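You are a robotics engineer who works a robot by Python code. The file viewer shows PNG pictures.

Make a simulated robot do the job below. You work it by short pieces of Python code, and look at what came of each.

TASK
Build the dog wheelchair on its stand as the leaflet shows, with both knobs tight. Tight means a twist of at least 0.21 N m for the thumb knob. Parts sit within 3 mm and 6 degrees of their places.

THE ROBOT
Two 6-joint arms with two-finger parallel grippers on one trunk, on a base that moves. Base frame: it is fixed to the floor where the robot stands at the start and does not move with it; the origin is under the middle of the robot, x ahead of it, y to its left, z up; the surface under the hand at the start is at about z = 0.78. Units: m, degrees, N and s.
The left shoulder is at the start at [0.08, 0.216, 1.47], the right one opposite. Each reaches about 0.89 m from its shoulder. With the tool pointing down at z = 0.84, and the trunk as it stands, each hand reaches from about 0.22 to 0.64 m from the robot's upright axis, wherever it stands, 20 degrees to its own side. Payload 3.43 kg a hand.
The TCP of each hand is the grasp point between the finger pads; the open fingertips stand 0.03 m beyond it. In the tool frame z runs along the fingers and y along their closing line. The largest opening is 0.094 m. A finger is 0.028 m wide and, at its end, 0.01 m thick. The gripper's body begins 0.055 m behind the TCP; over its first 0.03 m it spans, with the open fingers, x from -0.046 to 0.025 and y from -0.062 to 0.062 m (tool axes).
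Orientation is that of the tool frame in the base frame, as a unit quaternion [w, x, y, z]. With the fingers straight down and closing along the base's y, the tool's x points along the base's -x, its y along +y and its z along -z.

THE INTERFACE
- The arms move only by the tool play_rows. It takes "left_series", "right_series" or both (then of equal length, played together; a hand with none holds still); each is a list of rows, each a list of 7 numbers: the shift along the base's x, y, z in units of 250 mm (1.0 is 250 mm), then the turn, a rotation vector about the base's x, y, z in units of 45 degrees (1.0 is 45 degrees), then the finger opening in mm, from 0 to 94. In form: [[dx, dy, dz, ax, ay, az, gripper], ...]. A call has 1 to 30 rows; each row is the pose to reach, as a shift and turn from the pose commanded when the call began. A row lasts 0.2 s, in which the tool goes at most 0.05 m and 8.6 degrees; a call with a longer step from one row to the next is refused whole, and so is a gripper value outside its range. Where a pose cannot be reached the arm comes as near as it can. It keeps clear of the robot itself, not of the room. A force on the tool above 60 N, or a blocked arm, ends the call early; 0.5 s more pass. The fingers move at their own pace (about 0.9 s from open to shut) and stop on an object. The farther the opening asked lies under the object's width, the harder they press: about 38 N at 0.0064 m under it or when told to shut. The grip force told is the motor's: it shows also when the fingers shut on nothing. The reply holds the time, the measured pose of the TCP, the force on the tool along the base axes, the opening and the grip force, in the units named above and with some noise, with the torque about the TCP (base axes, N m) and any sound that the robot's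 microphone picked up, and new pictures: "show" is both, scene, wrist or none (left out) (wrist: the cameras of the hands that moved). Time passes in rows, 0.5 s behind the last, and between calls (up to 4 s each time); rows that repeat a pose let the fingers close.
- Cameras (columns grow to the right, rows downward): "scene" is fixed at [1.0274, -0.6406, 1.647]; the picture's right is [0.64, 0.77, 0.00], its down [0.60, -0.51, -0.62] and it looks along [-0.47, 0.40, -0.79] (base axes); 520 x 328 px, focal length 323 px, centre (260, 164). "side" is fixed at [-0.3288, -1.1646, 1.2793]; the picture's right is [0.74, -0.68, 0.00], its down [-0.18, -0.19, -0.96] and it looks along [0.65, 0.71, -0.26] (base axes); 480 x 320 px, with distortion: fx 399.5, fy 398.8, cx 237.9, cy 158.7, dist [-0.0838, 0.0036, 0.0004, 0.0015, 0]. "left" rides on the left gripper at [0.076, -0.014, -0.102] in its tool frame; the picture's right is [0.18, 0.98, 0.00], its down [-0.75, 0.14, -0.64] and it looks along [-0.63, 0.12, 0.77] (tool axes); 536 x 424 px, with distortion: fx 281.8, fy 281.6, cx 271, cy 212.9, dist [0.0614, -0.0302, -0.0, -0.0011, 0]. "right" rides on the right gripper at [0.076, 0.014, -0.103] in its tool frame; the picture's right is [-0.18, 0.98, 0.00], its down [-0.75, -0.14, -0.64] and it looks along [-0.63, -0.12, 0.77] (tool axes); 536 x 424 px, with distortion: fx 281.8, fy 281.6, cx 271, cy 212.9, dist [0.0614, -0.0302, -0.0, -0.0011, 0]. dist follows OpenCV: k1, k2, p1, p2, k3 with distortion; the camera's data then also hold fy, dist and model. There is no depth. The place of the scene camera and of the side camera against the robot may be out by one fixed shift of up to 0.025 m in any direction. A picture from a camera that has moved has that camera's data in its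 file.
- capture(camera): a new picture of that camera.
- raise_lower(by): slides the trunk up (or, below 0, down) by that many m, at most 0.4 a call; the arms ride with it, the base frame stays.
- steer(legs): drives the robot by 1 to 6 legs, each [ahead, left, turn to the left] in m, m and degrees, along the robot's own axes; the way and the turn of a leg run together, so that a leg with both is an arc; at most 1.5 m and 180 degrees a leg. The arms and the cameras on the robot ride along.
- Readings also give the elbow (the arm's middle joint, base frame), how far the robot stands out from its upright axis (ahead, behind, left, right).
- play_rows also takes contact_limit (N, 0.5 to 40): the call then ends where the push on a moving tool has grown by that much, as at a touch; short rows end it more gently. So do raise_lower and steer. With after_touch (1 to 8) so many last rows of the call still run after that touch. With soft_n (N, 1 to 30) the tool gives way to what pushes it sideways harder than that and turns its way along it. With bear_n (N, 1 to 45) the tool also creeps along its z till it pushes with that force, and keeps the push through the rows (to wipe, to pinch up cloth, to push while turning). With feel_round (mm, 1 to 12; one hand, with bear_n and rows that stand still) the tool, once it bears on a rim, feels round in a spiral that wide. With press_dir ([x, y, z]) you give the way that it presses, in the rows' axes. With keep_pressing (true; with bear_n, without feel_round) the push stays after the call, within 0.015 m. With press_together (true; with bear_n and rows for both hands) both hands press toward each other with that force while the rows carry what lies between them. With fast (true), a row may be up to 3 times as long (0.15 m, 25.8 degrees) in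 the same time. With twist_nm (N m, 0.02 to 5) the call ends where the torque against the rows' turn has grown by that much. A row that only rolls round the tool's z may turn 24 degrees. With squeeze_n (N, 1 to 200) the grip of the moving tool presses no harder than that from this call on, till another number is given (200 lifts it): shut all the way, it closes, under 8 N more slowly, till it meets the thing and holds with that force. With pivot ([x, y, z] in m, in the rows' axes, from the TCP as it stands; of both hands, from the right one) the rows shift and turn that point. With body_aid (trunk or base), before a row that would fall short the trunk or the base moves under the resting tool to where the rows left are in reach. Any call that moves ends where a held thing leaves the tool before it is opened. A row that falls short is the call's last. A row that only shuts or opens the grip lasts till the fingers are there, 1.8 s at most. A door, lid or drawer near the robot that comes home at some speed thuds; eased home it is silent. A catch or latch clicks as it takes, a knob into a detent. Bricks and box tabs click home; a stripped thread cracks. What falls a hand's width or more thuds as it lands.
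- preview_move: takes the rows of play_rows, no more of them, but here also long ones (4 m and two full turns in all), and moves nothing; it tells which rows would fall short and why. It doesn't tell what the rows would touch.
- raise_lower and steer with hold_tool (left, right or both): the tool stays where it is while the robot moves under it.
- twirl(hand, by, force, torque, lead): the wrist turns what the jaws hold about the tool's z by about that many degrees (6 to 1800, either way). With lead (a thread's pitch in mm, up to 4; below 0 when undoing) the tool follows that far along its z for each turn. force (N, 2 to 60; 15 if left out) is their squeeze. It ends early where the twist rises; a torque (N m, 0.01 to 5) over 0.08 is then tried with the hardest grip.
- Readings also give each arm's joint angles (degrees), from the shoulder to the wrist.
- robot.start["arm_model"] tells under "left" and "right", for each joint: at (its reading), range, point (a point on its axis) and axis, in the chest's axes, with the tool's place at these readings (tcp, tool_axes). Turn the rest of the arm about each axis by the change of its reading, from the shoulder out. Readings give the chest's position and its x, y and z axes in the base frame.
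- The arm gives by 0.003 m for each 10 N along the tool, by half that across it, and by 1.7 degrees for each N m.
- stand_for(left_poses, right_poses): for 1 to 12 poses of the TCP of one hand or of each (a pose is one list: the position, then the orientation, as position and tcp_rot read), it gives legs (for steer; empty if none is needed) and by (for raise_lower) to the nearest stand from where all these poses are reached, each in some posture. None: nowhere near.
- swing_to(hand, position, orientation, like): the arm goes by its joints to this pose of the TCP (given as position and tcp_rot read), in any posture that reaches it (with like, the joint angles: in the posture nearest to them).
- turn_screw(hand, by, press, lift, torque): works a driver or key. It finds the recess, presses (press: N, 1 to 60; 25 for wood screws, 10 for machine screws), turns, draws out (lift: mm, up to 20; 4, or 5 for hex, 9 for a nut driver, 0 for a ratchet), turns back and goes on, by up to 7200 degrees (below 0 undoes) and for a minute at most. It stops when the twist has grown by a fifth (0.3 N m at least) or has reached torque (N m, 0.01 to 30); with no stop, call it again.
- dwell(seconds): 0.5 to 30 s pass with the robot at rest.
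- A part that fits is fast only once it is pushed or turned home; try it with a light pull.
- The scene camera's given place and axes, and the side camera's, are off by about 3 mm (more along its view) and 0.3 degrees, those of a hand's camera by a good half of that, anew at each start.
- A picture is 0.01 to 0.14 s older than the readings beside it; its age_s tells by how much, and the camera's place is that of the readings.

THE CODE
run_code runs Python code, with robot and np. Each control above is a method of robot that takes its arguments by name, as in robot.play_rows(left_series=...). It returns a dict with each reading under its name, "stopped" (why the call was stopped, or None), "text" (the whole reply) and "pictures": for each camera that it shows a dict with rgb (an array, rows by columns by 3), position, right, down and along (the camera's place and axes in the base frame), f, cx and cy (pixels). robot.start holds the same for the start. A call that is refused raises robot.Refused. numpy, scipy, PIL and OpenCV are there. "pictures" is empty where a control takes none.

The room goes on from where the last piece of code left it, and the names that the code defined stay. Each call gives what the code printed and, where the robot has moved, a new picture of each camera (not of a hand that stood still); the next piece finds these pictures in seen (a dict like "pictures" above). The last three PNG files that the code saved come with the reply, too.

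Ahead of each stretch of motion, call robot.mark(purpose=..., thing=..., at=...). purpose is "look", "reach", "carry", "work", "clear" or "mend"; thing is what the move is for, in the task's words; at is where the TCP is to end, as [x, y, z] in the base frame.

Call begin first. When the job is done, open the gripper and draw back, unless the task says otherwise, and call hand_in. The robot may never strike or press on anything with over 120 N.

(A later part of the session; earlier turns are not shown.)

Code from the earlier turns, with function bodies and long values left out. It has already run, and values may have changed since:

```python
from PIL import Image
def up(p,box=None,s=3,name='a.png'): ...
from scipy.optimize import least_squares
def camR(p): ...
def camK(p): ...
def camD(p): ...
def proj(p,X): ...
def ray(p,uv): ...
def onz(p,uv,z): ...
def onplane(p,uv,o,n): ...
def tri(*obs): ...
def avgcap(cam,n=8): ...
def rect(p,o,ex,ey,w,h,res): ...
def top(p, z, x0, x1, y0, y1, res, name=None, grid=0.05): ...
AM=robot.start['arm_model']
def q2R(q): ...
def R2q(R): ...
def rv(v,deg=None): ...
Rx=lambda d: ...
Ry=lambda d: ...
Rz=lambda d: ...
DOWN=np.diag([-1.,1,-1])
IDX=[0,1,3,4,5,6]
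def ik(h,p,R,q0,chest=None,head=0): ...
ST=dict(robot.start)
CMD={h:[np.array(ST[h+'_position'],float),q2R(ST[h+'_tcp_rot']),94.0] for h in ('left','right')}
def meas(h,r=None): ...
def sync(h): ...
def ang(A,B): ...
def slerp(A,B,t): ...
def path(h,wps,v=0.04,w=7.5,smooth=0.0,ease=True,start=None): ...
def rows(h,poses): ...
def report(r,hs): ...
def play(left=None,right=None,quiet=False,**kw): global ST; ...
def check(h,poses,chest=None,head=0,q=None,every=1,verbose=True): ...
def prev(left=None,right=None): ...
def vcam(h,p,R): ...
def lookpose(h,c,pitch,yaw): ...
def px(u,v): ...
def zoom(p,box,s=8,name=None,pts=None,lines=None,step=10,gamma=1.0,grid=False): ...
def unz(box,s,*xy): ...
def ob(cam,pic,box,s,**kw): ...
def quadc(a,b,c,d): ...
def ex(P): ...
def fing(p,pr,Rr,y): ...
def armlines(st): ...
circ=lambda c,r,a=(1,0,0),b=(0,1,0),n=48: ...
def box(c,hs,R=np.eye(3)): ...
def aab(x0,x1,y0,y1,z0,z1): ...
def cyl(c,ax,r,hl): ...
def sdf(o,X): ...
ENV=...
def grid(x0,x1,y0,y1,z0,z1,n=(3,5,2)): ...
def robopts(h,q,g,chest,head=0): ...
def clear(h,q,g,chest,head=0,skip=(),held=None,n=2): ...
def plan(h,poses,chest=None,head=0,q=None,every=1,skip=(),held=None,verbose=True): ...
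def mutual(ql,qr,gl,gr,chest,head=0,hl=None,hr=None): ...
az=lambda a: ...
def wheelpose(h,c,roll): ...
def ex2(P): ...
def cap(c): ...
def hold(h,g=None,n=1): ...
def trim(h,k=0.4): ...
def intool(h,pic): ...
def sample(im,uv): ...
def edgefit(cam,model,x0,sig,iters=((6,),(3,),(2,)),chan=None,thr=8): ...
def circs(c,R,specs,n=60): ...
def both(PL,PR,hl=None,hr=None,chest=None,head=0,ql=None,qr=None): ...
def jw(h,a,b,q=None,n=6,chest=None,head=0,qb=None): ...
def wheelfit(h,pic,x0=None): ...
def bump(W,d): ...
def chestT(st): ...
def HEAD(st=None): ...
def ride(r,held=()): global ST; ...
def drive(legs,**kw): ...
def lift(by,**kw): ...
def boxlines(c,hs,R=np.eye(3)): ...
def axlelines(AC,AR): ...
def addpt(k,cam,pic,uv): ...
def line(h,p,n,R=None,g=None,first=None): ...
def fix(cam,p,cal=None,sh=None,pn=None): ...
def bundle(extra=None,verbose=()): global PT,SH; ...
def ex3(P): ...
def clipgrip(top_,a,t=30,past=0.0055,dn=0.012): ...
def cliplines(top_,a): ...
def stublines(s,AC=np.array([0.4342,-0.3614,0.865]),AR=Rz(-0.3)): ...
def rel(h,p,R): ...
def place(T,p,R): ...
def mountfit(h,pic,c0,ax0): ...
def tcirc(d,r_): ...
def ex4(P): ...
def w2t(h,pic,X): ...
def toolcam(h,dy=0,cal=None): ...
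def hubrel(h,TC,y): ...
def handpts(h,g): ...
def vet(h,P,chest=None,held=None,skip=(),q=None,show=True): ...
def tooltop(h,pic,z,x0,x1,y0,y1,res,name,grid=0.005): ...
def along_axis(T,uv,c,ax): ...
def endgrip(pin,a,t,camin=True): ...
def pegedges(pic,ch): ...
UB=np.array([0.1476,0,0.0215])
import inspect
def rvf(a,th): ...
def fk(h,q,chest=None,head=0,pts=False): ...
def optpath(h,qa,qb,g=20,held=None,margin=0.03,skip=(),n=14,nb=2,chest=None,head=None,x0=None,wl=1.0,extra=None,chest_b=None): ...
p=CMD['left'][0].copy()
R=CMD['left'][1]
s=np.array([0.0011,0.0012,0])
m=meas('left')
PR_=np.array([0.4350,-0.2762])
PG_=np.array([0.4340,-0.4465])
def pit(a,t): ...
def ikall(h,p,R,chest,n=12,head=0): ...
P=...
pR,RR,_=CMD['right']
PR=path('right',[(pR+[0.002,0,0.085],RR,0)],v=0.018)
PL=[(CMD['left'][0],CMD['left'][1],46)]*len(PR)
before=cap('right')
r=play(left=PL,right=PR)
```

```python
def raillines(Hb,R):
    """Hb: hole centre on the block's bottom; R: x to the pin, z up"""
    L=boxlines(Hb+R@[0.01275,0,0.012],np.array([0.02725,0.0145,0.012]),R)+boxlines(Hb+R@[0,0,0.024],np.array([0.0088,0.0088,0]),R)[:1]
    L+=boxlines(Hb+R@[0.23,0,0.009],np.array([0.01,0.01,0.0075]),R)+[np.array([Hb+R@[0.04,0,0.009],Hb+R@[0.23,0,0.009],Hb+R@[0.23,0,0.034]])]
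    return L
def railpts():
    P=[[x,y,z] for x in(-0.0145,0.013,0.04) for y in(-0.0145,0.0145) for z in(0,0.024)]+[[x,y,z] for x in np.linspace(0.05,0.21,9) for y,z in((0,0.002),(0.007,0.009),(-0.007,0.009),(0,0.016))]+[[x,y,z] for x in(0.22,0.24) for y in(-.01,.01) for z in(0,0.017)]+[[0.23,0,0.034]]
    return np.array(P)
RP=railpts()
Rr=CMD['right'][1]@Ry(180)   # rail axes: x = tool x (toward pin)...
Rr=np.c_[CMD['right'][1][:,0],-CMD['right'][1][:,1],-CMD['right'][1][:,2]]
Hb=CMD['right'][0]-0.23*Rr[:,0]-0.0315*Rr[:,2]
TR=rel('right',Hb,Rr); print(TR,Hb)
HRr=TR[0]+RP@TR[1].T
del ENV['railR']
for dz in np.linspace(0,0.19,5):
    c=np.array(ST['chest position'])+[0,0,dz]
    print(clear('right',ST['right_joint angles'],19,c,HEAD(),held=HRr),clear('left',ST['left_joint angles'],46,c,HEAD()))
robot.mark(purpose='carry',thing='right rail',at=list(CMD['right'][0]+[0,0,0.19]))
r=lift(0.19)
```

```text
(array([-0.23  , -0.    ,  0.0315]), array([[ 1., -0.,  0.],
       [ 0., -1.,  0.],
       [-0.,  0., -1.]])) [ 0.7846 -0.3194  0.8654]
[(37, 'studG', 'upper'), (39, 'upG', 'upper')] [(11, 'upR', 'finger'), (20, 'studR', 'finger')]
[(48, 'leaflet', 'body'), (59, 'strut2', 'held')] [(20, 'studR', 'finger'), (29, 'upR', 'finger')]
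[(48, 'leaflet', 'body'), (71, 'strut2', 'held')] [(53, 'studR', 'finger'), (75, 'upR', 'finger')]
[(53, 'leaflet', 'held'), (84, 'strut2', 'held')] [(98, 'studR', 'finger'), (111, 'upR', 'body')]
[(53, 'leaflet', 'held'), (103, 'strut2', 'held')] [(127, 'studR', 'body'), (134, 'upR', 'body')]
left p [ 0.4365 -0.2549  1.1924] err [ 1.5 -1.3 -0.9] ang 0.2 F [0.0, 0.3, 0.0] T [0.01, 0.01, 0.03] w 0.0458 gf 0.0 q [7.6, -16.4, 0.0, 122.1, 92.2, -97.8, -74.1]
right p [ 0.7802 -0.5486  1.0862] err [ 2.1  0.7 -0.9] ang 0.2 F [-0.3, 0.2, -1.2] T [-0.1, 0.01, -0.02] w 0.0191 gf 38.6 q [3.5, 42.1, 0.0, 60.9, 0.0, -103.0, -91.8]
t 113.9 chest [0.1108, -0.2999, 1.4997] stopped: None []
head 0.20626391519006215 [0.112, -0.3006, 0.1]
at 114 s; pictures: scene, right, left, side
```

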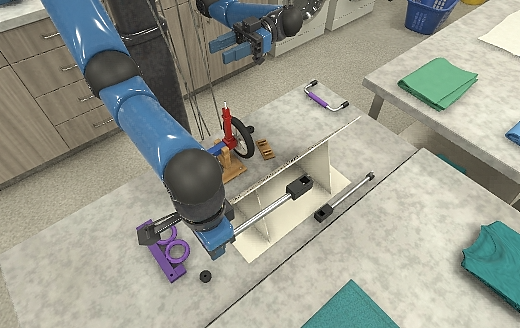

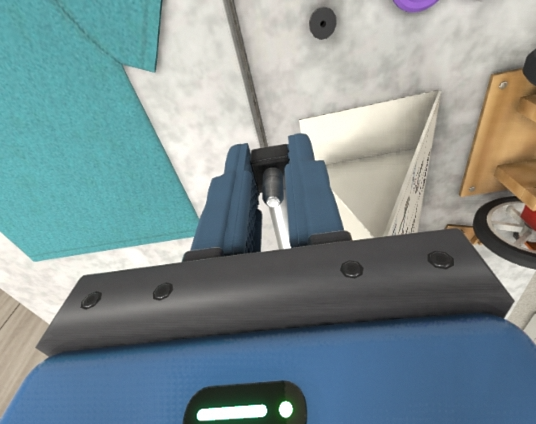

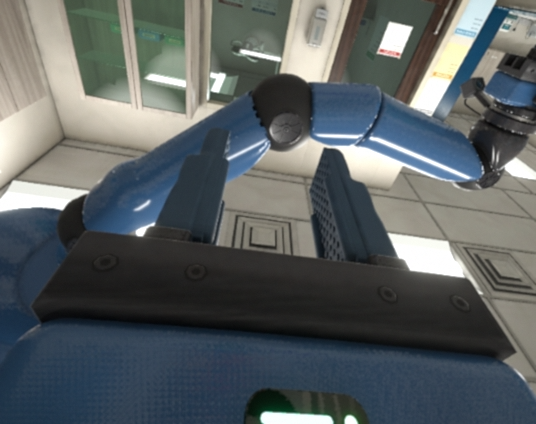

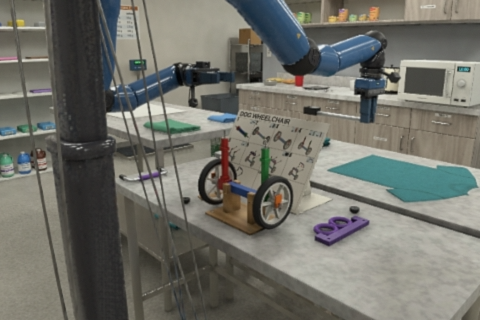

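```python
sc=fix('scene',seen['scene']); sd=fix('side',seen['side'])
def at_(h,T): return CMD[h][0]+CMD[h][1]@T[0],CMD[h][1]@T[1]
Hb,Rr=at_('right',TR)
Ls=raillines(Hb,Rr)
zoom(sc,(270,165,325,215),s=14,name='a.png',lines=Ls,gamma=0.5)
zoom(sd,(295,95,385,130),s=12,name='b.png',lines=Ls,gamma=0.6)
zoom(sc,(270,165,325,215),s=14,name='c.png',gamma=0.5)
```

```text
at 114 s; pictures: a.png, b.png, c.png
```

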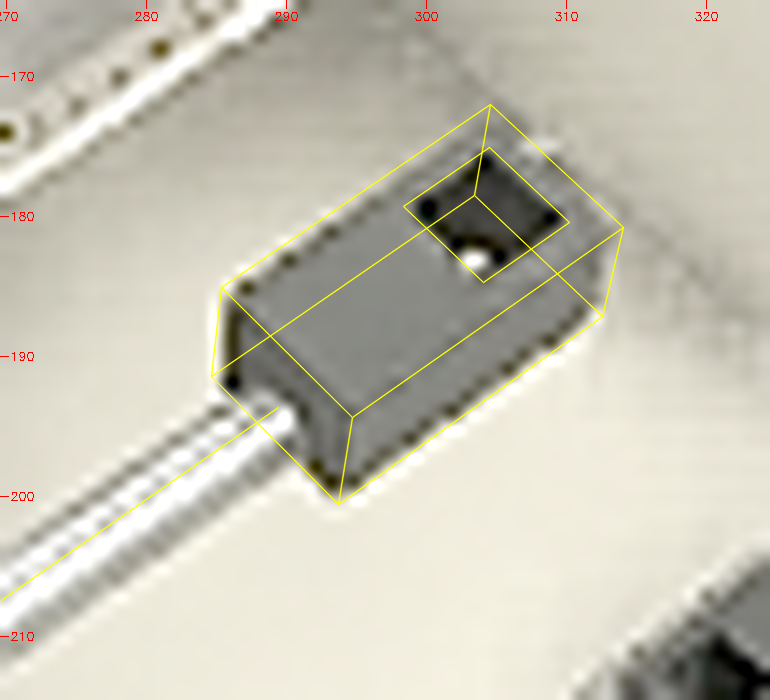

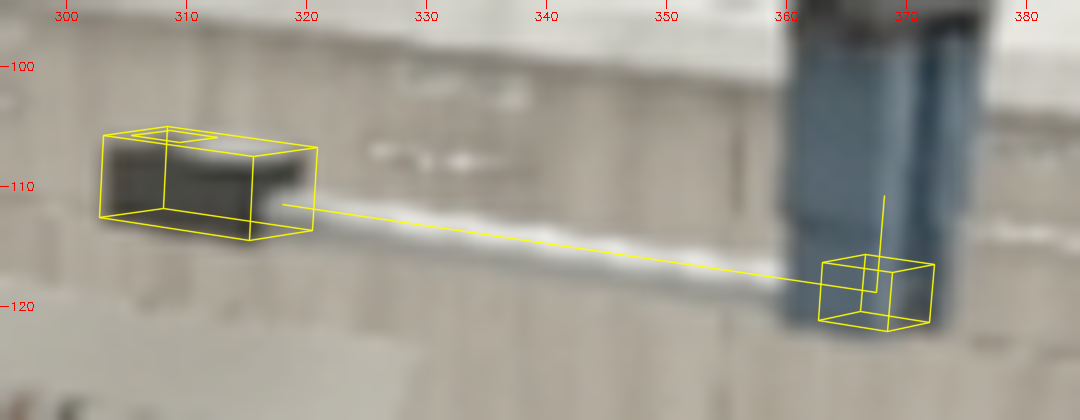

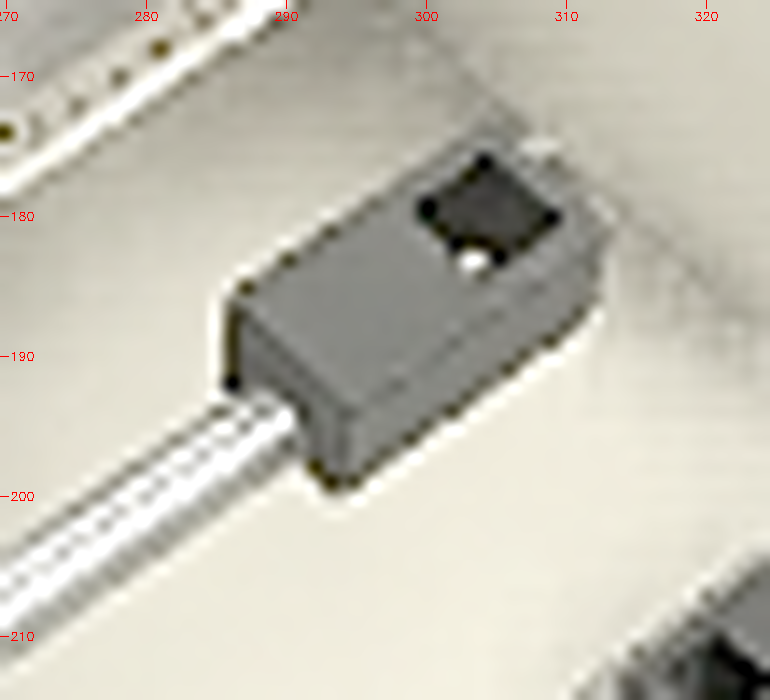

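```python
aH=-10; BH=np.array([0.478,-0.438,1.061]); RH=Rz(aH)
pr,Rr_=place(TR,BH,RH)
GL=(np.array([0.0,0,0.022]),pit(0,25))   # left TCP in rail axes
gl=(BH+RH@GL[0],RH@GL[1])
pre=(gl[0]-0.055*gl[1][:,2],gl[1],46)
WR=jw('right',CMD['right'],(pr,Rr_,0),n=6,head=HEAD())
PR=path('right',WR)
WL=jw('left',CMD['left'],pre,n=6,head=HEAD())
PL=path('left',WL)
print(len(PL),len(PR))
vet('right',PR,held=HRr); vet('left',PL); both(PL,PR,hr=HRr,head=HEAD())
for w in WR: print(np.round(w[0],3),np.round(w[0]+w[1]@TR[0],3))
for w in WL: print(np.round(w[0],3))
```

```text
19 12
right rows 12 ikerr 0.0 j6 -114 dq 7 q [  -4.   29.   85.    0. -114. -166.] 33:leafle/he 10:leafle/he 10:leafle/he 12:leafle/he 14:leafle/he 16:leafle/he 24:leafle/he 27:leafle/he 23:leafle/fi 21:leafle/he 21:leafle/fi 19:leafle/he
left rows 19 ikerr 0.0 j6 -111 dq 7 q [ -62.   11.  117.  -21. -111.   41.] 126:studR/bo 119:studR/fi 103:studR/fi 89:studR/fi 77:studR/fi 68:studR/fi 61:studR/fi 58:studR/fi 58:studR/fi 58:studR/fi 61:studG/fi 50:studG/fi 43:studG/fi 40:studG/fi 37:studG/fi 39:studG/fi 50:studG/fi 62:studG/fi 68:studG/fi
mutual (-41, 'body', 'upper', 18) end (-41, 'body', 'upper', 18)
[ 0.769 -0.536  1.087] [ 0.721 -0.311  1.056]
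[ 0.758 -0.523  1.087] [ 0.658 -0.316  1.056]
[ 0.746 -0.511  1.088] [ 0.6   -0.333  1.057]
[ 0.733 -0.499  1.089] [ 0.55  -0.36   1.058]
[ 0.719 -0.488  1.091] [ 0.508 -0.396  1.059]
[ 0.705 -0.478  1.092] [ 0.478 -0.438  1.061]
[ 0.437 -0.293  1.143]
[ 0.44  -0.321  1.103]
[ 0.449 -0.345  1.081]
[ 0.458 -0.37   1.078]
[ 0.463 -0.4    1.096]
[ 0.455 -0.434  1.133]
at 114 s; pictures: none, as the robot has not moved
```

```python
ch=np.array(ST['chest position'])
for aH,B in ((-45,(0.55,-0.37)),(-55,(0.57,-0.35)),(-65,(0.60,-0.34)),(-75,(0.64,-0.32)),(-45,(0.53,-0.42)),(-60,(0.56,-0.40))):
    BH=np.array([*B,1.063]); RH=Rz(aH)
    pr,Rr_=place(TR,BH,RH); gl=(BH+RH@GL[0],RH@GL[1]); pre=(gl[0]-0.055*gl[1][:,2],gl[1],46)
    qr,er=ik('right',pr,Rr_,ST['right_joint angles'],ch,HEAD())
    ql,el=ik('left',gl[0],gl[1],[-30,10,0,100,0,-100,0],ch,HEAD()); qp,ep=ik('left',pre[0],pre[1],ql,ch,HEAD())
    print(aH,B,np.round(pr,3),np.round(qr[IDX]),round(er),np.round(ql[IDX]),round(el),np.round(qp[IDX]),round(ep),mutual(ql,qr,46,19,ch,HEAD()),mutual(qp,qr,46,19,ch,HEAD()))
# where must the right arm be while the left places on green?
ql,_=ik('left',np.r_[PG_,1.07],pit(0,25),[-60,10,0,100,-20,-100,50],ch,HEAD())
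for y in(-0.55,-0.6,-0.65,-0.7,-0.75):
    x=0.191+np.sqrt(0.52**2-(y+0.516)**2)
    qr,er=ik('right',np.array([x,y,1.09]),Rz(130)@DOWN,ST['right_joint angles'],ch,HEAD()); print(round(x,3),y,np.round(qr[IDX]),round(er),mutual(ql,qr,29,40,ch,HEAD()))
```

```text
-45 (0.55, -0.37) [ 0.713 -0.533  1.094] [   2.   31.   83.    0. -114. -137.] 0 [-37.   7. 113.   3. -95.  -7.] 0 [ -37.    7.  122.    4. -105.   -7.] 0 (81, 'body', 'fore') (84, 'body', 'fore')
-55 (0.57, -0.35) [ 0.702 -0.538  1.094] [   3.   29.   86.    0. -115. -128.] 0 [-31.   8. 111.  10. -96. -21.] 0 [ -29.    9.  120.   11. -106.  -21.] 0 (110, 'body', 'fore') (116, 'body', 'fore')
-65 (0.6, -0.34) [ 0.697 -0.548  1.094] [   4.   28.   87.    0. -115. -119.] 0 [-26.  13. 105.  16. -98. -35.] 0 [ -23.   14.  114.   17. -108.  -34.] 0 (136, 'body', 'fore') (143, 'body', 'fore')
-75 (0.64, -0.32) [ 0.7   -0.542  1.094] [   3.   29.   86.    0. -115. -108.] 0 [ -20.   19.   97.   21. -100.  -49.] 0 [ -17.   20.  104.   22. -109.  -48.] 0 (164, 'body', 'fore') (170, 'body', 'fore')
-45 (0.53, -0.42) [ 0.693 -0.583  1.094] [   8.   28.   87.    0. -115. -143.] 1 [-45.   9. 110.   0. -94.  -0.] 0 [ -45.   10.  119.    0. -104.   -0.] 0 (60, 'body', 'fore') (62, 'body', 'fore')
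-60 (0.56, -0.4) [ 0.675 -0.599  1.094] [  10.   25.   92.    0. -115. -130.] 6 [-37.  12. 107.  10. -95. -21.] 0 [ -35.   12.  116.   11. -105.  -20.] 0 (100, 'body', 'fore') (109, 'body', 'fore')
0.71 -0.55 [   4.   30.   83.    0. -113. -134.] 0 (-22, 'body', 'upper')
0.704 -0.6 [  10.   30.   83.    0. -113. -139.] 0 (-6, 'body', 'upper')
0.693 -0.65 [  15.   30.   83.    0. -113. -145.] 0 (12, 'body', 'upper')
0.677 -0.7 [  21.   30.   83.    0. -113. -151.] 0 (31, 'fore', 'upper')
0.655 -0.75 [  27.   30.   83.   -0. -113. -157.] 0 (47, 'fore', 'upper')
at 114 s; pictures: none, as the robot has not moved
```

```python
ql,_=ik('left',np.r_[PG_,1.07],pit(0,25),[-60,10,0,100,-20,-100,50],ch,HEAD())
ql2,_=ik('left',np.r_[PG_,1.006],pit(0,25),ql,ch,HEAD())
for p,a,t in (((0.45,-0.60,1.07),95,45),((0.48,-0.62,1.07),100,45),((0.52,-0.62,1.08),115,45),((0.5,-0.66,1.08),100,40),((0.55,-0.65,1.09),115,35)):
    qr,er=ik('right',np.array(p),pit(a,t),ST['right_joint angles'],ch,HEAD()); print(p,a,t,np.round(qr[IDX]),round(er),mutual(ql,qr,29,40,ch,HEAD()),mutual(ql2,qr,29,40,ch,HEAD()),clear('right',qr,40,ch,HEAD()))
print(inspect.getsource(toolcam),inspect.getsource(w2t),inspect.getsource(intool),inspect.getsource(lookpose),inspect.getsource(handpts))
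```

```text
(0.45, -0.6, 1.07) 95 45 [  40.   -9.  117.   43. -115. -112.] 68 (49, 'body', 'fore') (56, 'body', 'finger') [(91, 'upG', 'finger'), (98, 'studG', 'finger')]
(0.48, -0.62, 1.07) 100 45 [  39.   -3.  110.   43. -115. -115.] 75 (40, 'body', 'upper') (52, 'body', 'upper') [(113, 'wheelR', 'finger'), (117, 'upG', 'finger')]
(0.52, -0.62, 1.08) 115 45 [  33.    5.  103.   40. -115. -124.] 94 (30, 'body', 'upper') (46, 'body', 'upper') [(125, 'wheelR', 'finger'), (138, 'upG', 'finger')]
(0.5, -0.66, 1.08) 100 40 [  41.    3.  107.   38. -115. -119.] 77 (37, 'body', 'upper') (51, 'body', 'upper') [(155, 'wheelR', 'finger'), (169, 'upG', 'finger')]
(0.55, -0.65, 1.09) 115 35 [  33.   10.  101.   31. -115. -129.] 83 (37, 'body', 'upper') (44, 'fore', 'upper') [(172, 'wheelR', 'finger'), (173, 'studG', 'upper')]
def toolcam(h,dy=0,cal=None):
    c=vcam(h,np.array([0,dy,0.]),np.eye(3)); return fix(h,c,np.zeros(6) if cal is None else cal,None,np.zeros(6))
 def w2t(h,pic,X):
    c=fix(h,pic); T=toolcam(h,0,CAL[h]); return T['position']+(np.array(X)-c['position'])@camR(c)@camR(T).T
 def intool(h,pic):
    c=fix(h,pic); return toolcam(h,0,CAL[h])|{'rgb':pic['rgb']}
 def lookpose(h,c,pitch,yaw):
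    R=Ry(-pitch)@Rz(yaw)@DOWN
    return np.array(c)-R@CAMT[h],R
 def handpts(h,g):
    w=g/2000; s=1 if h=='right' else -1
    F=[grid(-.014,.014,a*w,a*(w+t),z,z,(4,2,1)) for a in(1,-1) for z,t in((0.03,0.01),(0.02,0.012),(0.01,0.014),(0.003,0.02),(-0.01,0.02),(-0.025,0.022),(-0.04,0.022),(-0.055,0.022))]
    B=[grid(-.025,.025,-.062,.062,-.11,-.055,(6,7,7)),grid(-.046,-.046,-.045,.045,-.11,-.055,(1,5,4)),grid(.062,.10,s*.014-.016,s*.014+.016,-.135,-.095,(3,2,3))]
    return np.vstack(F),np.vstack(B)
at 114 s; pictures: none, as the robot has not moved
```

```python
aH=-50; BH=np.array([0.568,-0.36,1.063]); RH=Rz(aH)
pr,Rr_=place(TR,BH,RH); gl=(BH+RH@GL[0],RH@GL[1]); pre=(gl[0]-0.05*gl[1][:,2],gl[1],46)
WR=jw('right',CMD['right'],(pr,Rr_,0),n=6,head=HEAD())
PR=path('right',bump(WR,[0,0,0.004]),v=0.02,w=4.5)
WL=jw('left',CMD['left'],pre,n=6,head=HEAD())
z0,z1=CMD['left'][0][2],pre[0][2]
WL=[(np.r_[w[0][:2],max(w[0][2],z0+(z1-z0)*(i+1)/6-0.01)],w[1],w[2]) for i,w in enumerate(WL)]
PL=path('left',WL)
print(len(PL),len(PR))
ok=vet('right',PR,held=HRr)&vet('left',PL); both(PL,PR,hr=HRr,head=HEAD())
if ok:
    robot.mark(purpose='reach',thing='right rail (hand-over)',at=list(gl[0]))
    r=play(left=PL,right=PR); trim('left'); trim('right')
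    Hb,Rr=at_('right',TR)
    lc=fix('left',cap('left'))
    zoom(lc,(180,40,380,240),s=5,name='a.png',lines=raillines(Hb,Rr),gamma=0.6,step=20)
```

```text
13 11
right rows 11 ikerr 0.0 j6 -113 dq 4 q [   3.   31.   82.    0. -113. -132.] 41:leafle/he 22:leafle/he 14:leafle/he 15:leafle/he 17:leafle/he 19:leafle/he 24:leafle/he 31:leafle/he 39:leafle/he 46:leafle/he 49:leafle/he
left rows 13 ikerr 0.0 j6 -107 dq 8 q [ -32.    9.  119.    8. -104.  -14.] 129:studR/bo 128:studR/fi 120:studR/fi 115:studR/fi 112:studR/fi 108:studR/fi 106:studR/fi 106:studR/fi 108:studR/fi 113:studR/fi 123:studR/fi 136:studG/fi 134:leafle/fi
mutual (14, 'finger', 'held', 12) end (14, 'finger', 'held', 12)
left p [ 0.5555 -0.3446  1.1306] err [ 1.1 -0.8  0.3] ang 0.2 F [0.6, 0.7, -0.5] T [0.02, 0.0, 0.01] w 0.0458 gf 0.0 q [-32.3, 9.2, 0.0, 119.3, 7.8, -104.5, -14.2]
right p [ 0.7155 -0.5361  1.0942] err [-0.3  0.1 -0.3] ang 0.1 F [-0.4, -0.1, -0.7] T [-0.07, -0.08, -0.02] w 0.0191 gf 37.9 q [2.6, 31.0, 0.0, 82.2, 0.1, -113.2, -132.3]
t 117.0 chest [0.1104, -0.2996, 1.4998] stopped: None ["left joints allow a turn about the tool's z of: [150.0, -180.0]", "right joints allow a turn about the tool's z of: [300.0, -40.0]"]
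at 117 s; pictures: scene, right, left, side, a.png
```

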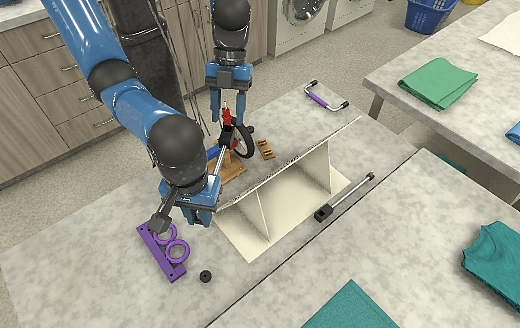

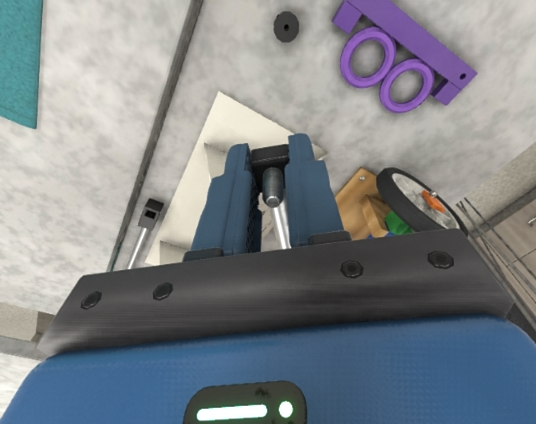

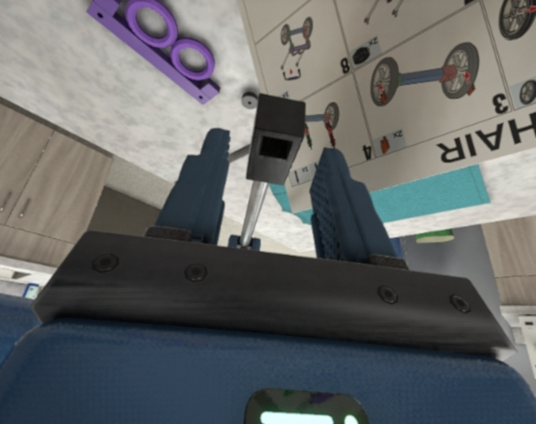

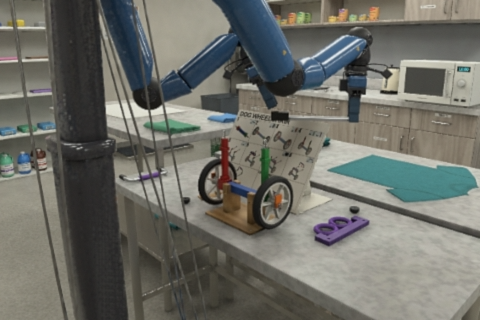

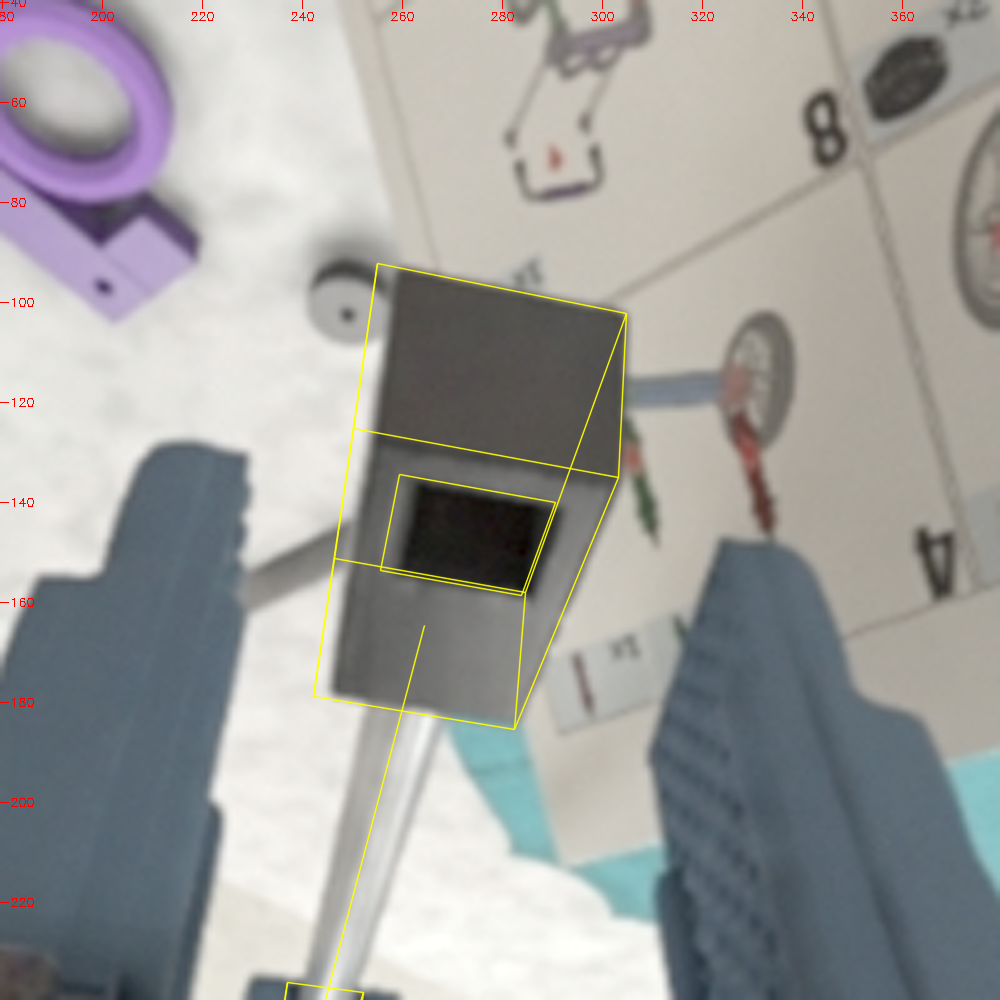

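```python
Hb,Rr=at_('right',TR)
g=(Hb+Rr@GL[0]+CMD['left'][1][:,1]*0.0012,CMD['left'][1])
PL=path('left',[(g[0],g[1],38)],v=0.015)+[(g[0],g[1],0)]
robot.mark(purpose='reach',thing='right rail (hand-over)',at=list(g[0]))
r=play(left=PL); trim('left')
print(ST['right_ft_force'],ST['right_wrist_torque'])
Hb,Rr=at_('right',TR)
lc=fix('left',cap('left'))
zoom(lc,(200,100,340,270),s=6,name='a.png',gamma=0.5,step=10)
```

```text
left p [ 0.5682 -0.359   1.0828] err [-0.7  0.1 -2.2] ang 0.2 F [-0.7, -0.1, 0.7] T [-0.02, -0.05, -0.01] w 0.0317 gf 38.2 q [-33.0, 8.4, 0.0, 111.0, 7.4, -95.3, -15.0]
t 119.0 chest [0.1105, -0.2999, 1.4998] stopped: None ["left joints allow a turn about the tool's z of: [150.0, -180.0]"]
[-0.1, 1.0, -0.7] [-0.1, -0.05, 0.01]
at 119 s; pictures: scene, left, side, a.png
```

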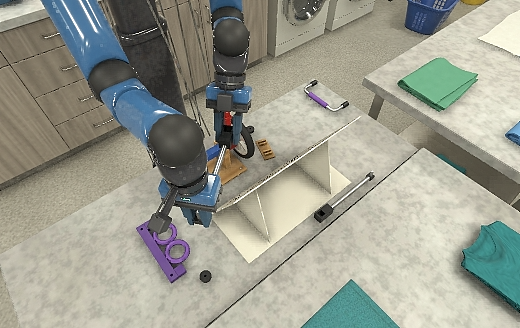

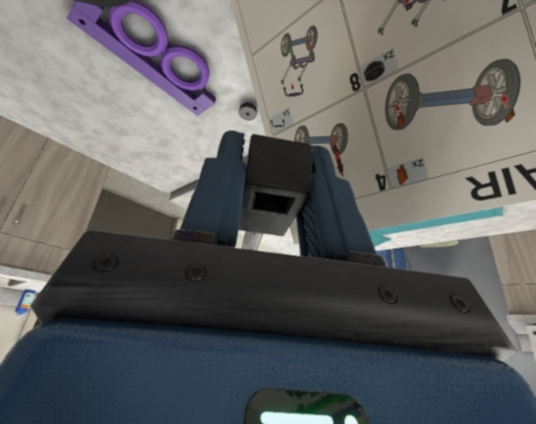

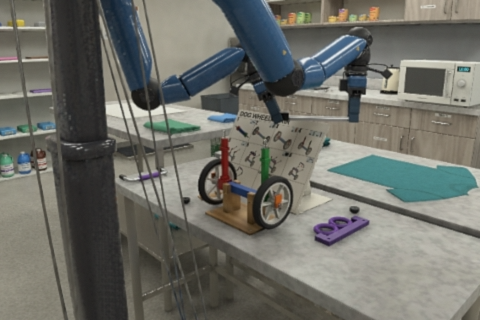

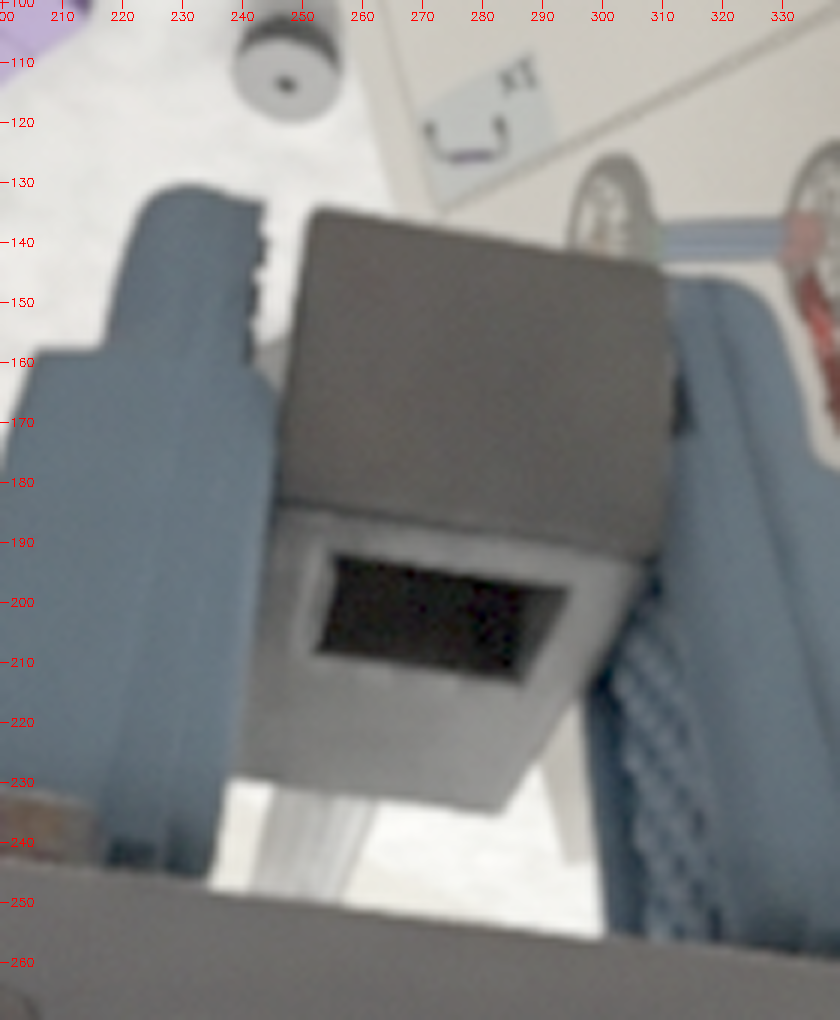

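```python
r=robot.dwell(seconds=0.5); ST=r; report(r,['left','right'])
lc=fix('left',cap('left'))
zoom(lc,(200,100,340,270),s=6,name='a.png',gamma=0.5,step=10)
```

```text
left p [ 0.5681 -0.3591  1.0828] err [-0.5 -0.  -1.3] ang 0.1 F [-0.7, -0.2, -0.3] T [-0.02, -0.03, -0.03] w 0.0317 gf 38.0 q [-33.0, 8.4, 0.0, 111.0, 7.4, -95.3, -15.0]
right p [ 0.7156 -0.5363  1.0941] err [-0.1 -0.1 -0.3] ang 0.2 F [0.2, 0.3, -1.2] T [-0.11, -0.08, -0.01] w 0.0191 gf 37.6 q [2.5, 31.0, 0.0, 82.2, 0.0, -113.2, -132.3]
t 119.5 chest [0.1105, -0.3, 1.4998] stopped: None []
at 120 s; pictures: scene, side, a.png
```

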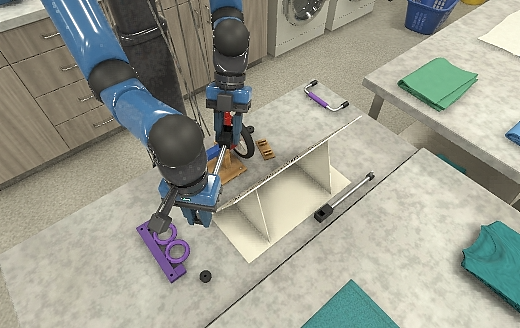

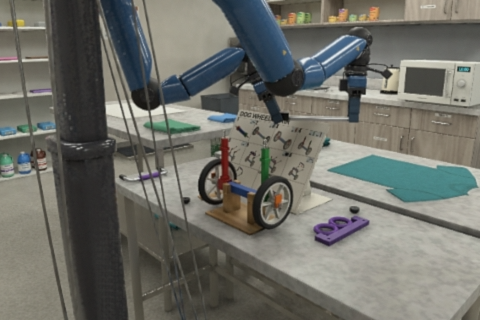

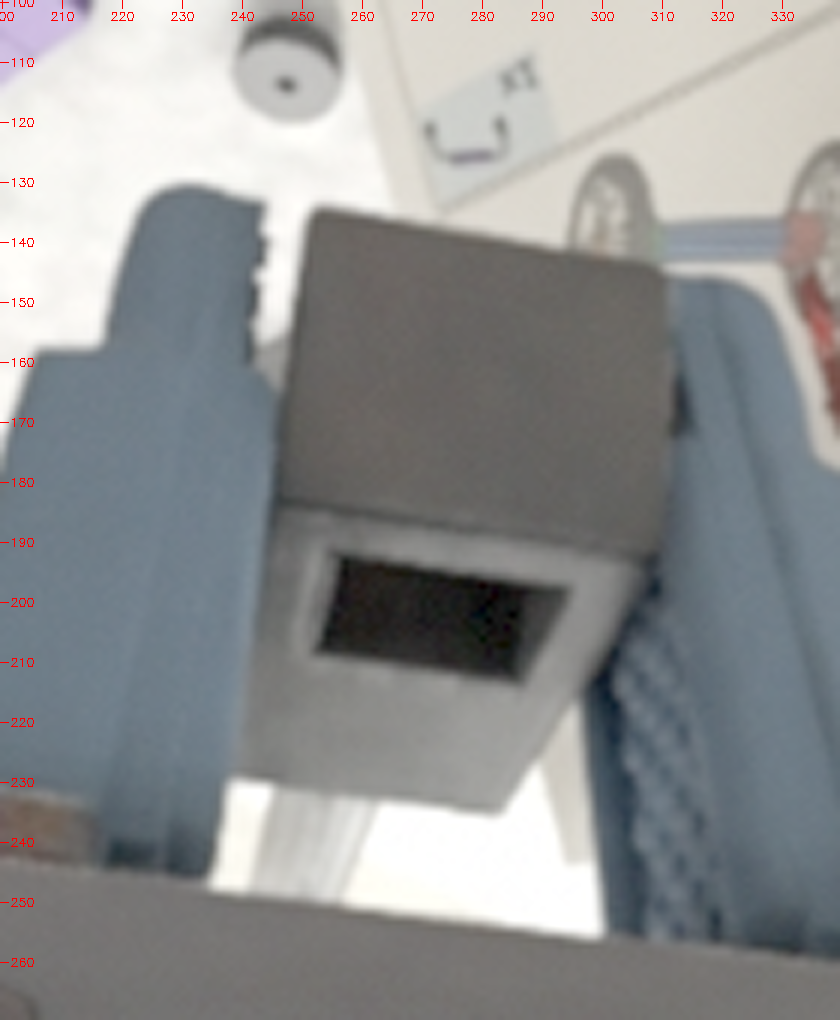

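```python
rc=intool('right',cap('right')); lt=intool('left',cap('left'))
def padlines(w):
    L=[]
    for s in(1,-1):
        L.append(np.array([[0.014,s*w/2,-0.05],[0.014,s*w/2,0.03],[-0.014,s*w/2,0.03],[-0.014,s*w/2,-0.05]]))
        for z in(0.02,0.01,0,-0.01,-0.02): L.append(np.array([[0.014,s*w/2,z],[0.014,s*(w/2+0.003),z]]))
    return L
zoom(rc,(210,120,340,265),s=7,name='a.png',gamma=0.5,lines=padlines(0.0191))
zoom(lt,(210,120,340,265),s=7,name='b.png',gamma=0.5,lines=padlines(0.0317))
```

```text
at 120 s; pictures: a.png, b.png
```

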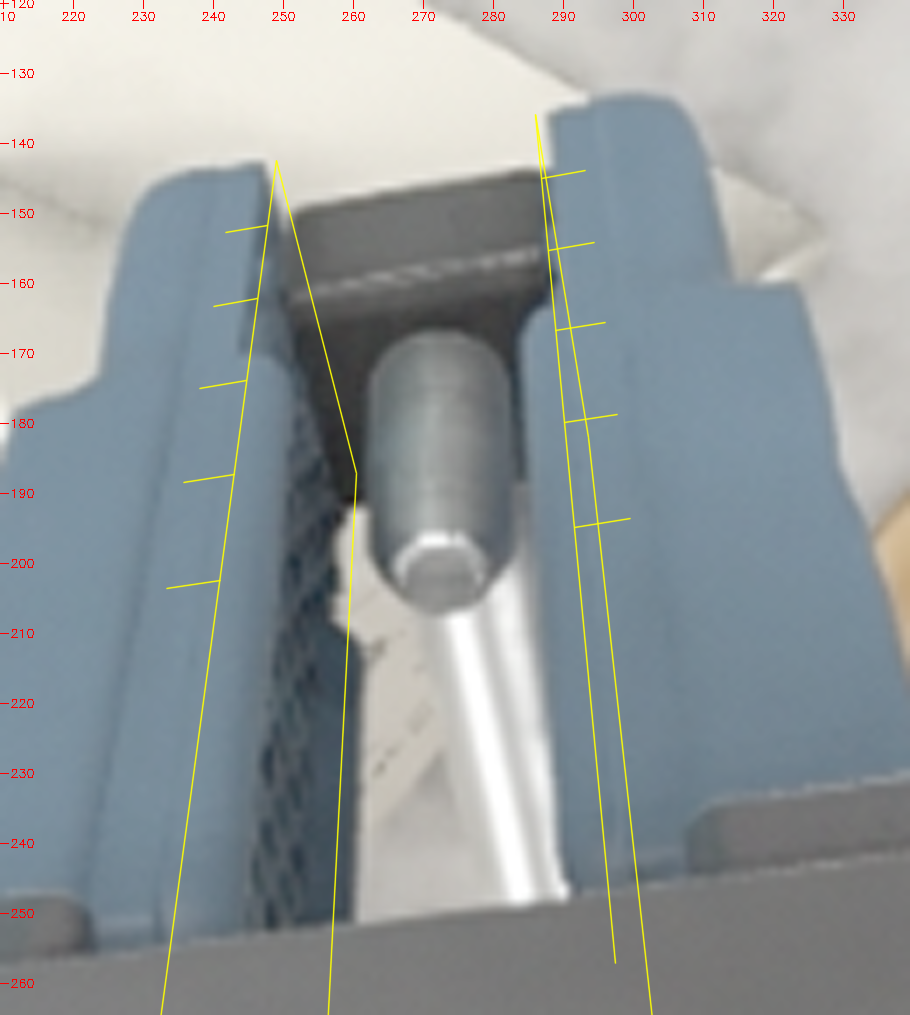

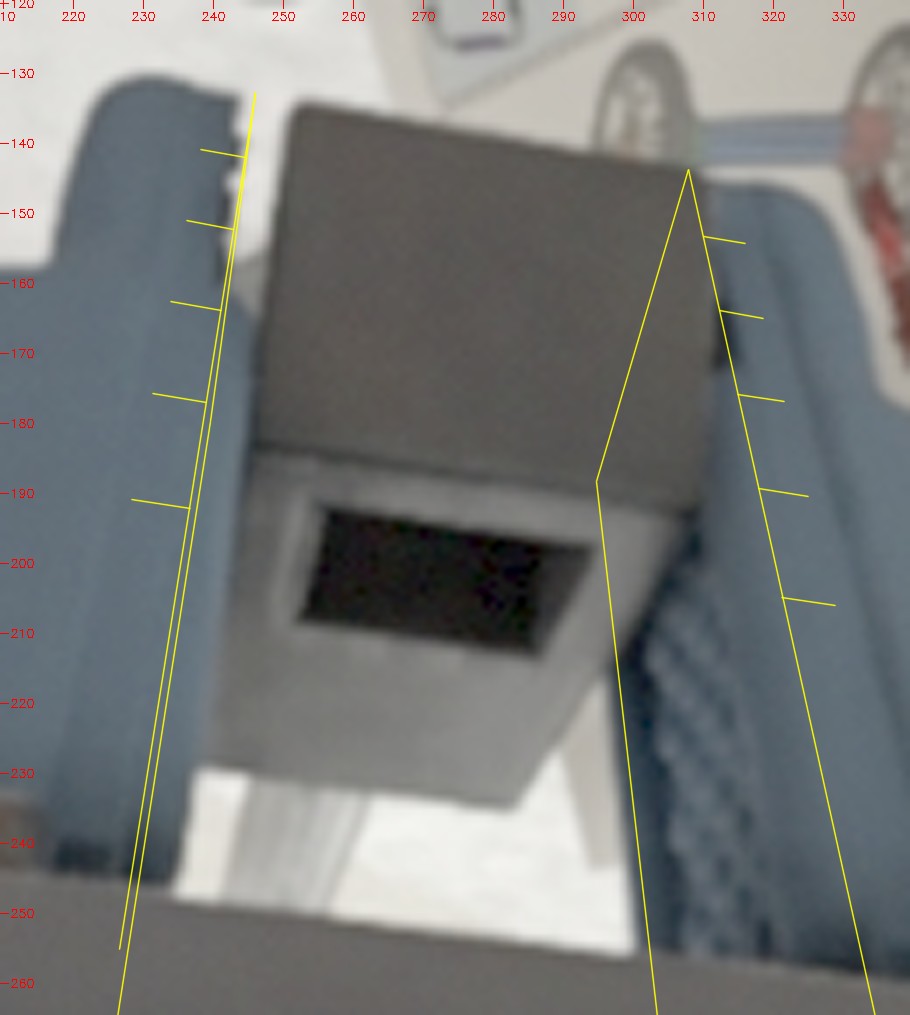

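```python
uvB=np.array([(251.3,134.2),(310.8,143.8),(246,183.7),(308,192.7),(255.5,191.7),(294.7,197.3),(286.5,213.5),(252.3,208),(238,229),(282.5,235.2)])
uvA=np.array([(259,94),(305,102.5),(255.5,128),(303,136),(263,136.5),(292,141.5),(285.5,158.5),(259.5,154),(246,178),(282.5,185)])
def blockpts(Wb,Wh,H,Lf,s=1):
    b,a=Wb/2,Wh/2
    return np.array([(-b,-b,0),(-b,b,0),(-b,-b,H),(-b,b,H),(-a,-a,H),(-a,a,H),(a,a,H),(a,-a,H),(Lf,-b,H),(Lf,b,H)])
T0=(-GL[1].T@GL[0],GL[1].T)
def f(x):
    R=T0[1]@rv(x[3:6]); p=T0[0]+x[:3]; X=p+blockpts(*x[6:10])@R.T
    return np.r_[(proj(lt,X)-uvB).ravel(),(proj(lt,X+[0,0.0012,0.048]+x[10:13])-uvA).ravel()*0.7,x[10:13]/0.001*0.5,p[1]/0.0005*0.5,x[3]/0.01*.5,x[5]/0.01*.5]
s=least_squares(f,np.r_[np.zeros(6),0.0267,0.0167,0.024,0.04,0,0,0],x_scale=0.001)
print(np.round(s.x[:3]*1000,2),np.round(np.degrees(s.x[3:6]),2),np.round(s.x[6:]*1000,2),np.round(s.fun,1))
TL=(T0[0]+s.x[:3],T0[1]@rv(s.x[3:6]))
print(at_('left',TL),at_('right',TR))
```

```text
[ 2.66 -0.48 -5.02] [-0.13  0.46 -0.  ] [25.25 15.91 24.17 37.38  1.35  0.27  0.52] [ 0.7 -0.2 -0.6  0.4 -0.5  0.   0.9  0.7  0.5 -0.4 -0.2 -0.2 -0.3 -0.7 -0.4 -0.1 -0.4  0.3  0.5  0.1  0.3 -0.2 -0.5 -0.1 -0.3  0.4 -0.1  0.7 -0.1
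 -0.3  0.1 -0.2  0.2 -0.1 -0.4 -0.   0.4  0.5  0.5 -0.4  0.7  0.1  0.3 -0.5 -0.1 -0. ]
(array([ 0.5653, -0.3559,  1.0655]), array([[ 0.6436,  0.7653,  0.0073],
       [-0.7653,  0.6436, -0.003 ],
       [-0.007 , -0.0036,  1.    ]])) (array([ 0.5679, -0.3599,  1.063 ]), array([[ 0.6425,  0.7663, -0.0003],
       [-0.7663,  0.6425, -0.0007],
       [-0.0003,  0.0007,  1.    ]]))
at 120 s; pictures: none, as the robot has not moved
```

```python
def f2(x): return np.r_[f(x),(x[6]-0.0265)/0.0001]
s=least_squares(f2,s.x,x_scale=0.001)
print(np.round(s.x[:3]*1000,2),np.round(np.degrees(s.x[3:6]),2),np.round(s.x[6:]*1000,2),np.round(s.fun,1))
TL=(T0[0]+s.x[:3],T0[1]@rv(s.x[3:6])); BD=s.x[6:10].copy()
print(at_('left',TL))
HRl=TL[0]+RP@TL[1].T
hovp,hovR=place(TL,np.r_[PG_,1.044],Rz(-0.3))
pR,RR,_=CMD['right']
park=(np.array([0.60,-0.76,1.13]),pit(-10,20),40)
r1=(pR+az(-50)*0.045+[0,0,0.004],RR,40)
WR=[r1]+jw('right',r1,park,n=5,head=HEAD())
PR=[(pR,RR,40)]+path('right',WR,start=(pR,RR,40),smooth=0.7,w=10)
WL=jw('left',CMD['left'],(hovp+[0,0,0.012],hovR,0),n=6,head=HEAD())
PL=hold('left',n=5)+path('left',WL+[(hovp,hovR,0)],smooth=0.5,v=0.02,w=5)
print(len(PL),len(PR))
vet('right',PR); vet('left',PL,held=HRl); both(PL,PR,hl=HRl,head=HEAD())
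q=plan('right',PR,head=HEAD(),verbose=False); print(clear('right',q,40,ch-[0,0,0.19],HEAD()))
```

```text
[-0.39  0.16  0.57] [-0.19  0.4  -0.04] [26.49 16.64 25.28 38.9   1.92  0.23  1.65] [ 0.6 -0.1 -0.7  0.5 -0.6 -0.   0.9  0.6  0.6 -0.4 -0.2 -0.3 -0.4 -0.8 -0.4 -0.1 -0.4  0.2  0.6 -0.   0.2 -0.4 -0.4 -0.2 -0.4  0.3  0.1  0.7 -0.2
 -0.2  0.1 -0.1  0.2  0.1 -0.4  0.1  0.2  0.6  0.6 -0.3  1.   0.1  0.8  0.2 -0.2 -0.  -0.1]
(array([ 0.5691, -0.3595,  1.0617]), array([[ 0.6431,  0.7658,  0.0074],
       [-0.7658,  0.6431, -0.0014],
       [-0.0058, -0.0048,  1.    ]]))
17 18
right rows 18 ikerr 0.0 j6 -113 dq 8 q [  35.   16.  111.    9. -108.  -20.] 53:leafle/fi 74:leafle/fi 101:leafle/fi 118:leafle/fi 136:leafle/fi 153:leafle/fi 157:studG/up 157:studG/up 158:studG/up 159:studG/up 161:studG/up 162:studG/up 165:studG/up 167:studG/up 170:studG/up 172:studG/up 175:studG/up 176:studG/up
left rows 17 ikerr 0.0 j6 -105 dq 7 q [ -67.    9.  107.  -24. -104.   58.] 47:leafle/he 47:leafle/he 47:leafle/he 47:leafle/he 47:leafle/he 46:leafle/he 46:leafle/he 45:leafle/he 43:leafle/he 41:leafle/he 32:leafle/he 24:leafle/he 16:leafle/he 14:leafle/he 12:studG/fi 6:studG/fi -1:studG/fi
mutual (8, 'held', 'finger', 1) end (47, 'body', 'upper', 17)
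[(80, 'wheelR', 'upper'), (113, 'clipR', 'upper')]
at 120 s; pictures: none, as the robot has not moved
```

```python
robot.mark(purpose='carry',thing='right rail',at=list(hovp))
r=play(left=PL,right=PR); trim('left'); trim('right')
picH=cap('left'); ltH=intool('left',picH)
Hb,Rr=at_('left',TL); print(Hb)
lc=fix('left',picH)
Ls=boxlines(np.r_[PG_,0.9965],np.array([0.008,0.008,0.0125]),Rz(-0.3))+[np.array([np.r_[PG_,1.009],np.r_[PG_,1.034]])]
zoom(lc,(235,40,335,160),s=9,name='a.png',gamma=0.6,step=10)
zoom(lc,(235,40,335,160),s=9,name='b.png',gamma=0.6,step=10,lines=Ls)
```

```text
Traceback (most recent call last):
  File "code98", line 2, in <module>
    r=play(left=PL,right=PR); trim('left'); trim('right')
  File "code3", line 84, in play
    r=robot.play_rows(**a,**kw); ST=r
Refused: row 4 steps farther than a row can; nothing moved
at 120 s; pictures: scene, side
```

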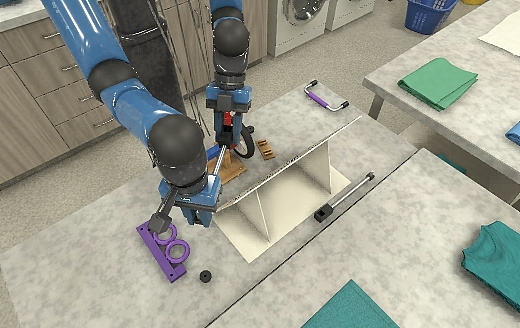

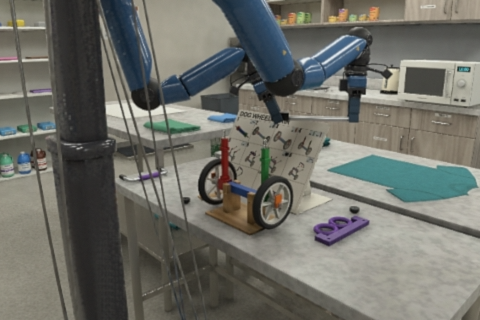

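```python
park=(np.array([0.60,-0.76,1.13]),pit(-40,20),40)
WR=[r1]+jw('right',r1,park,n=5,head=HEAD())
PR=[(pR,RR,40)]+path('right',WR,start=(pR,RR,40),smooth=0.7,w=7.8)
ok=vet('right',PR); both(PL,PR,hl=HRl,head=HEAD())
assert ok
robot.mark(purpose='carry',thing='right rail',at=list(hovp))
r=play(left=PL,right=PR); trim('left'); trim('right')
picH=cap('left'); ltH=intool('left',picH)
Hb,Rr=at_('left',TL); print(Hb)
lc=fix('left',picH)
Ls=boxlines(np.r_[PG_,0.9965],np.array([0.008,0.008,0.0125]),Rz(-0.3))+[np.array([np.r_[PG_,1.009],np.r_[PG_,1.034]])]
zoom(lc,(235,40,335,160),s=9,name='a.png',gamma=0.6,step=10)
zoom(lc,(235,40,335,160),s=9,name='b.png',gamma=0.6,step=10,lines=Ls)
```

```text
right rows 26 ikerr 0.0 j6 -113 dq 6 q [  30.   15.  112.   -4. -107.    9.] 53:leafle/fi 74:leafle/fi 98:leafle/fi 111:leafle/fi 123:leafle/fi 135:leafle/fi 146:leafle/fi 154:studG/up 153:studG/up 153:studG/up 152:studG/up 152:studG/up 152:studG/up 153:studG/up 153:studG/up 154:studG/up 155:studG/up 156:studG/up 157:studG/up 158:studG/up 159:studG/up 161:studG/up 162:studG/up 164:studG/up 166:studG/up 167:studG/up
mutual (8, 'held', 'finger', 1) end (36, 'body', 'upper', 25)
left p [ 0.4766 -0.4262  1.0739] err [43.3 20.5  7.6] ang 16.0 F [0.3, -0.3, 0.4] T [0.05, 0.03, 0.0] w 0.0317 gf 37.9 q [-56.8, 9.0, 0.0, 109.4, -14.6, -102.4, 35.7]
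right p [ 0.694  -0.6697  1.1057] err [ 94.   90.3 -24.3] ang 92.8 F [-0.2, -0.1, 0.3] T [-0.01, 0.01, 0.02] w 0.0399 gf 0.0 q [16.8, 26.7, 0.0, 91.2, -1.5, -108.9, -69.8]
t 123.0 chest [0.1114, -0.3006, 1.4997] stopped: None ["left hand out of reach, approached as far as the arm can: row 13 (row 13: the arm would meet the robot's body; short by 0.007 m and 2.0 degrees)", "left joints allow a turn about the tool's z of: [200.0, -130.0]", "right joints allow a turn about the tool's z of: [240.0, -100.0]"]
[ 0.4507 -0.4381  1.047 ]
at 123 s; pictures: scene, right, left, side, a.png, b.png
```

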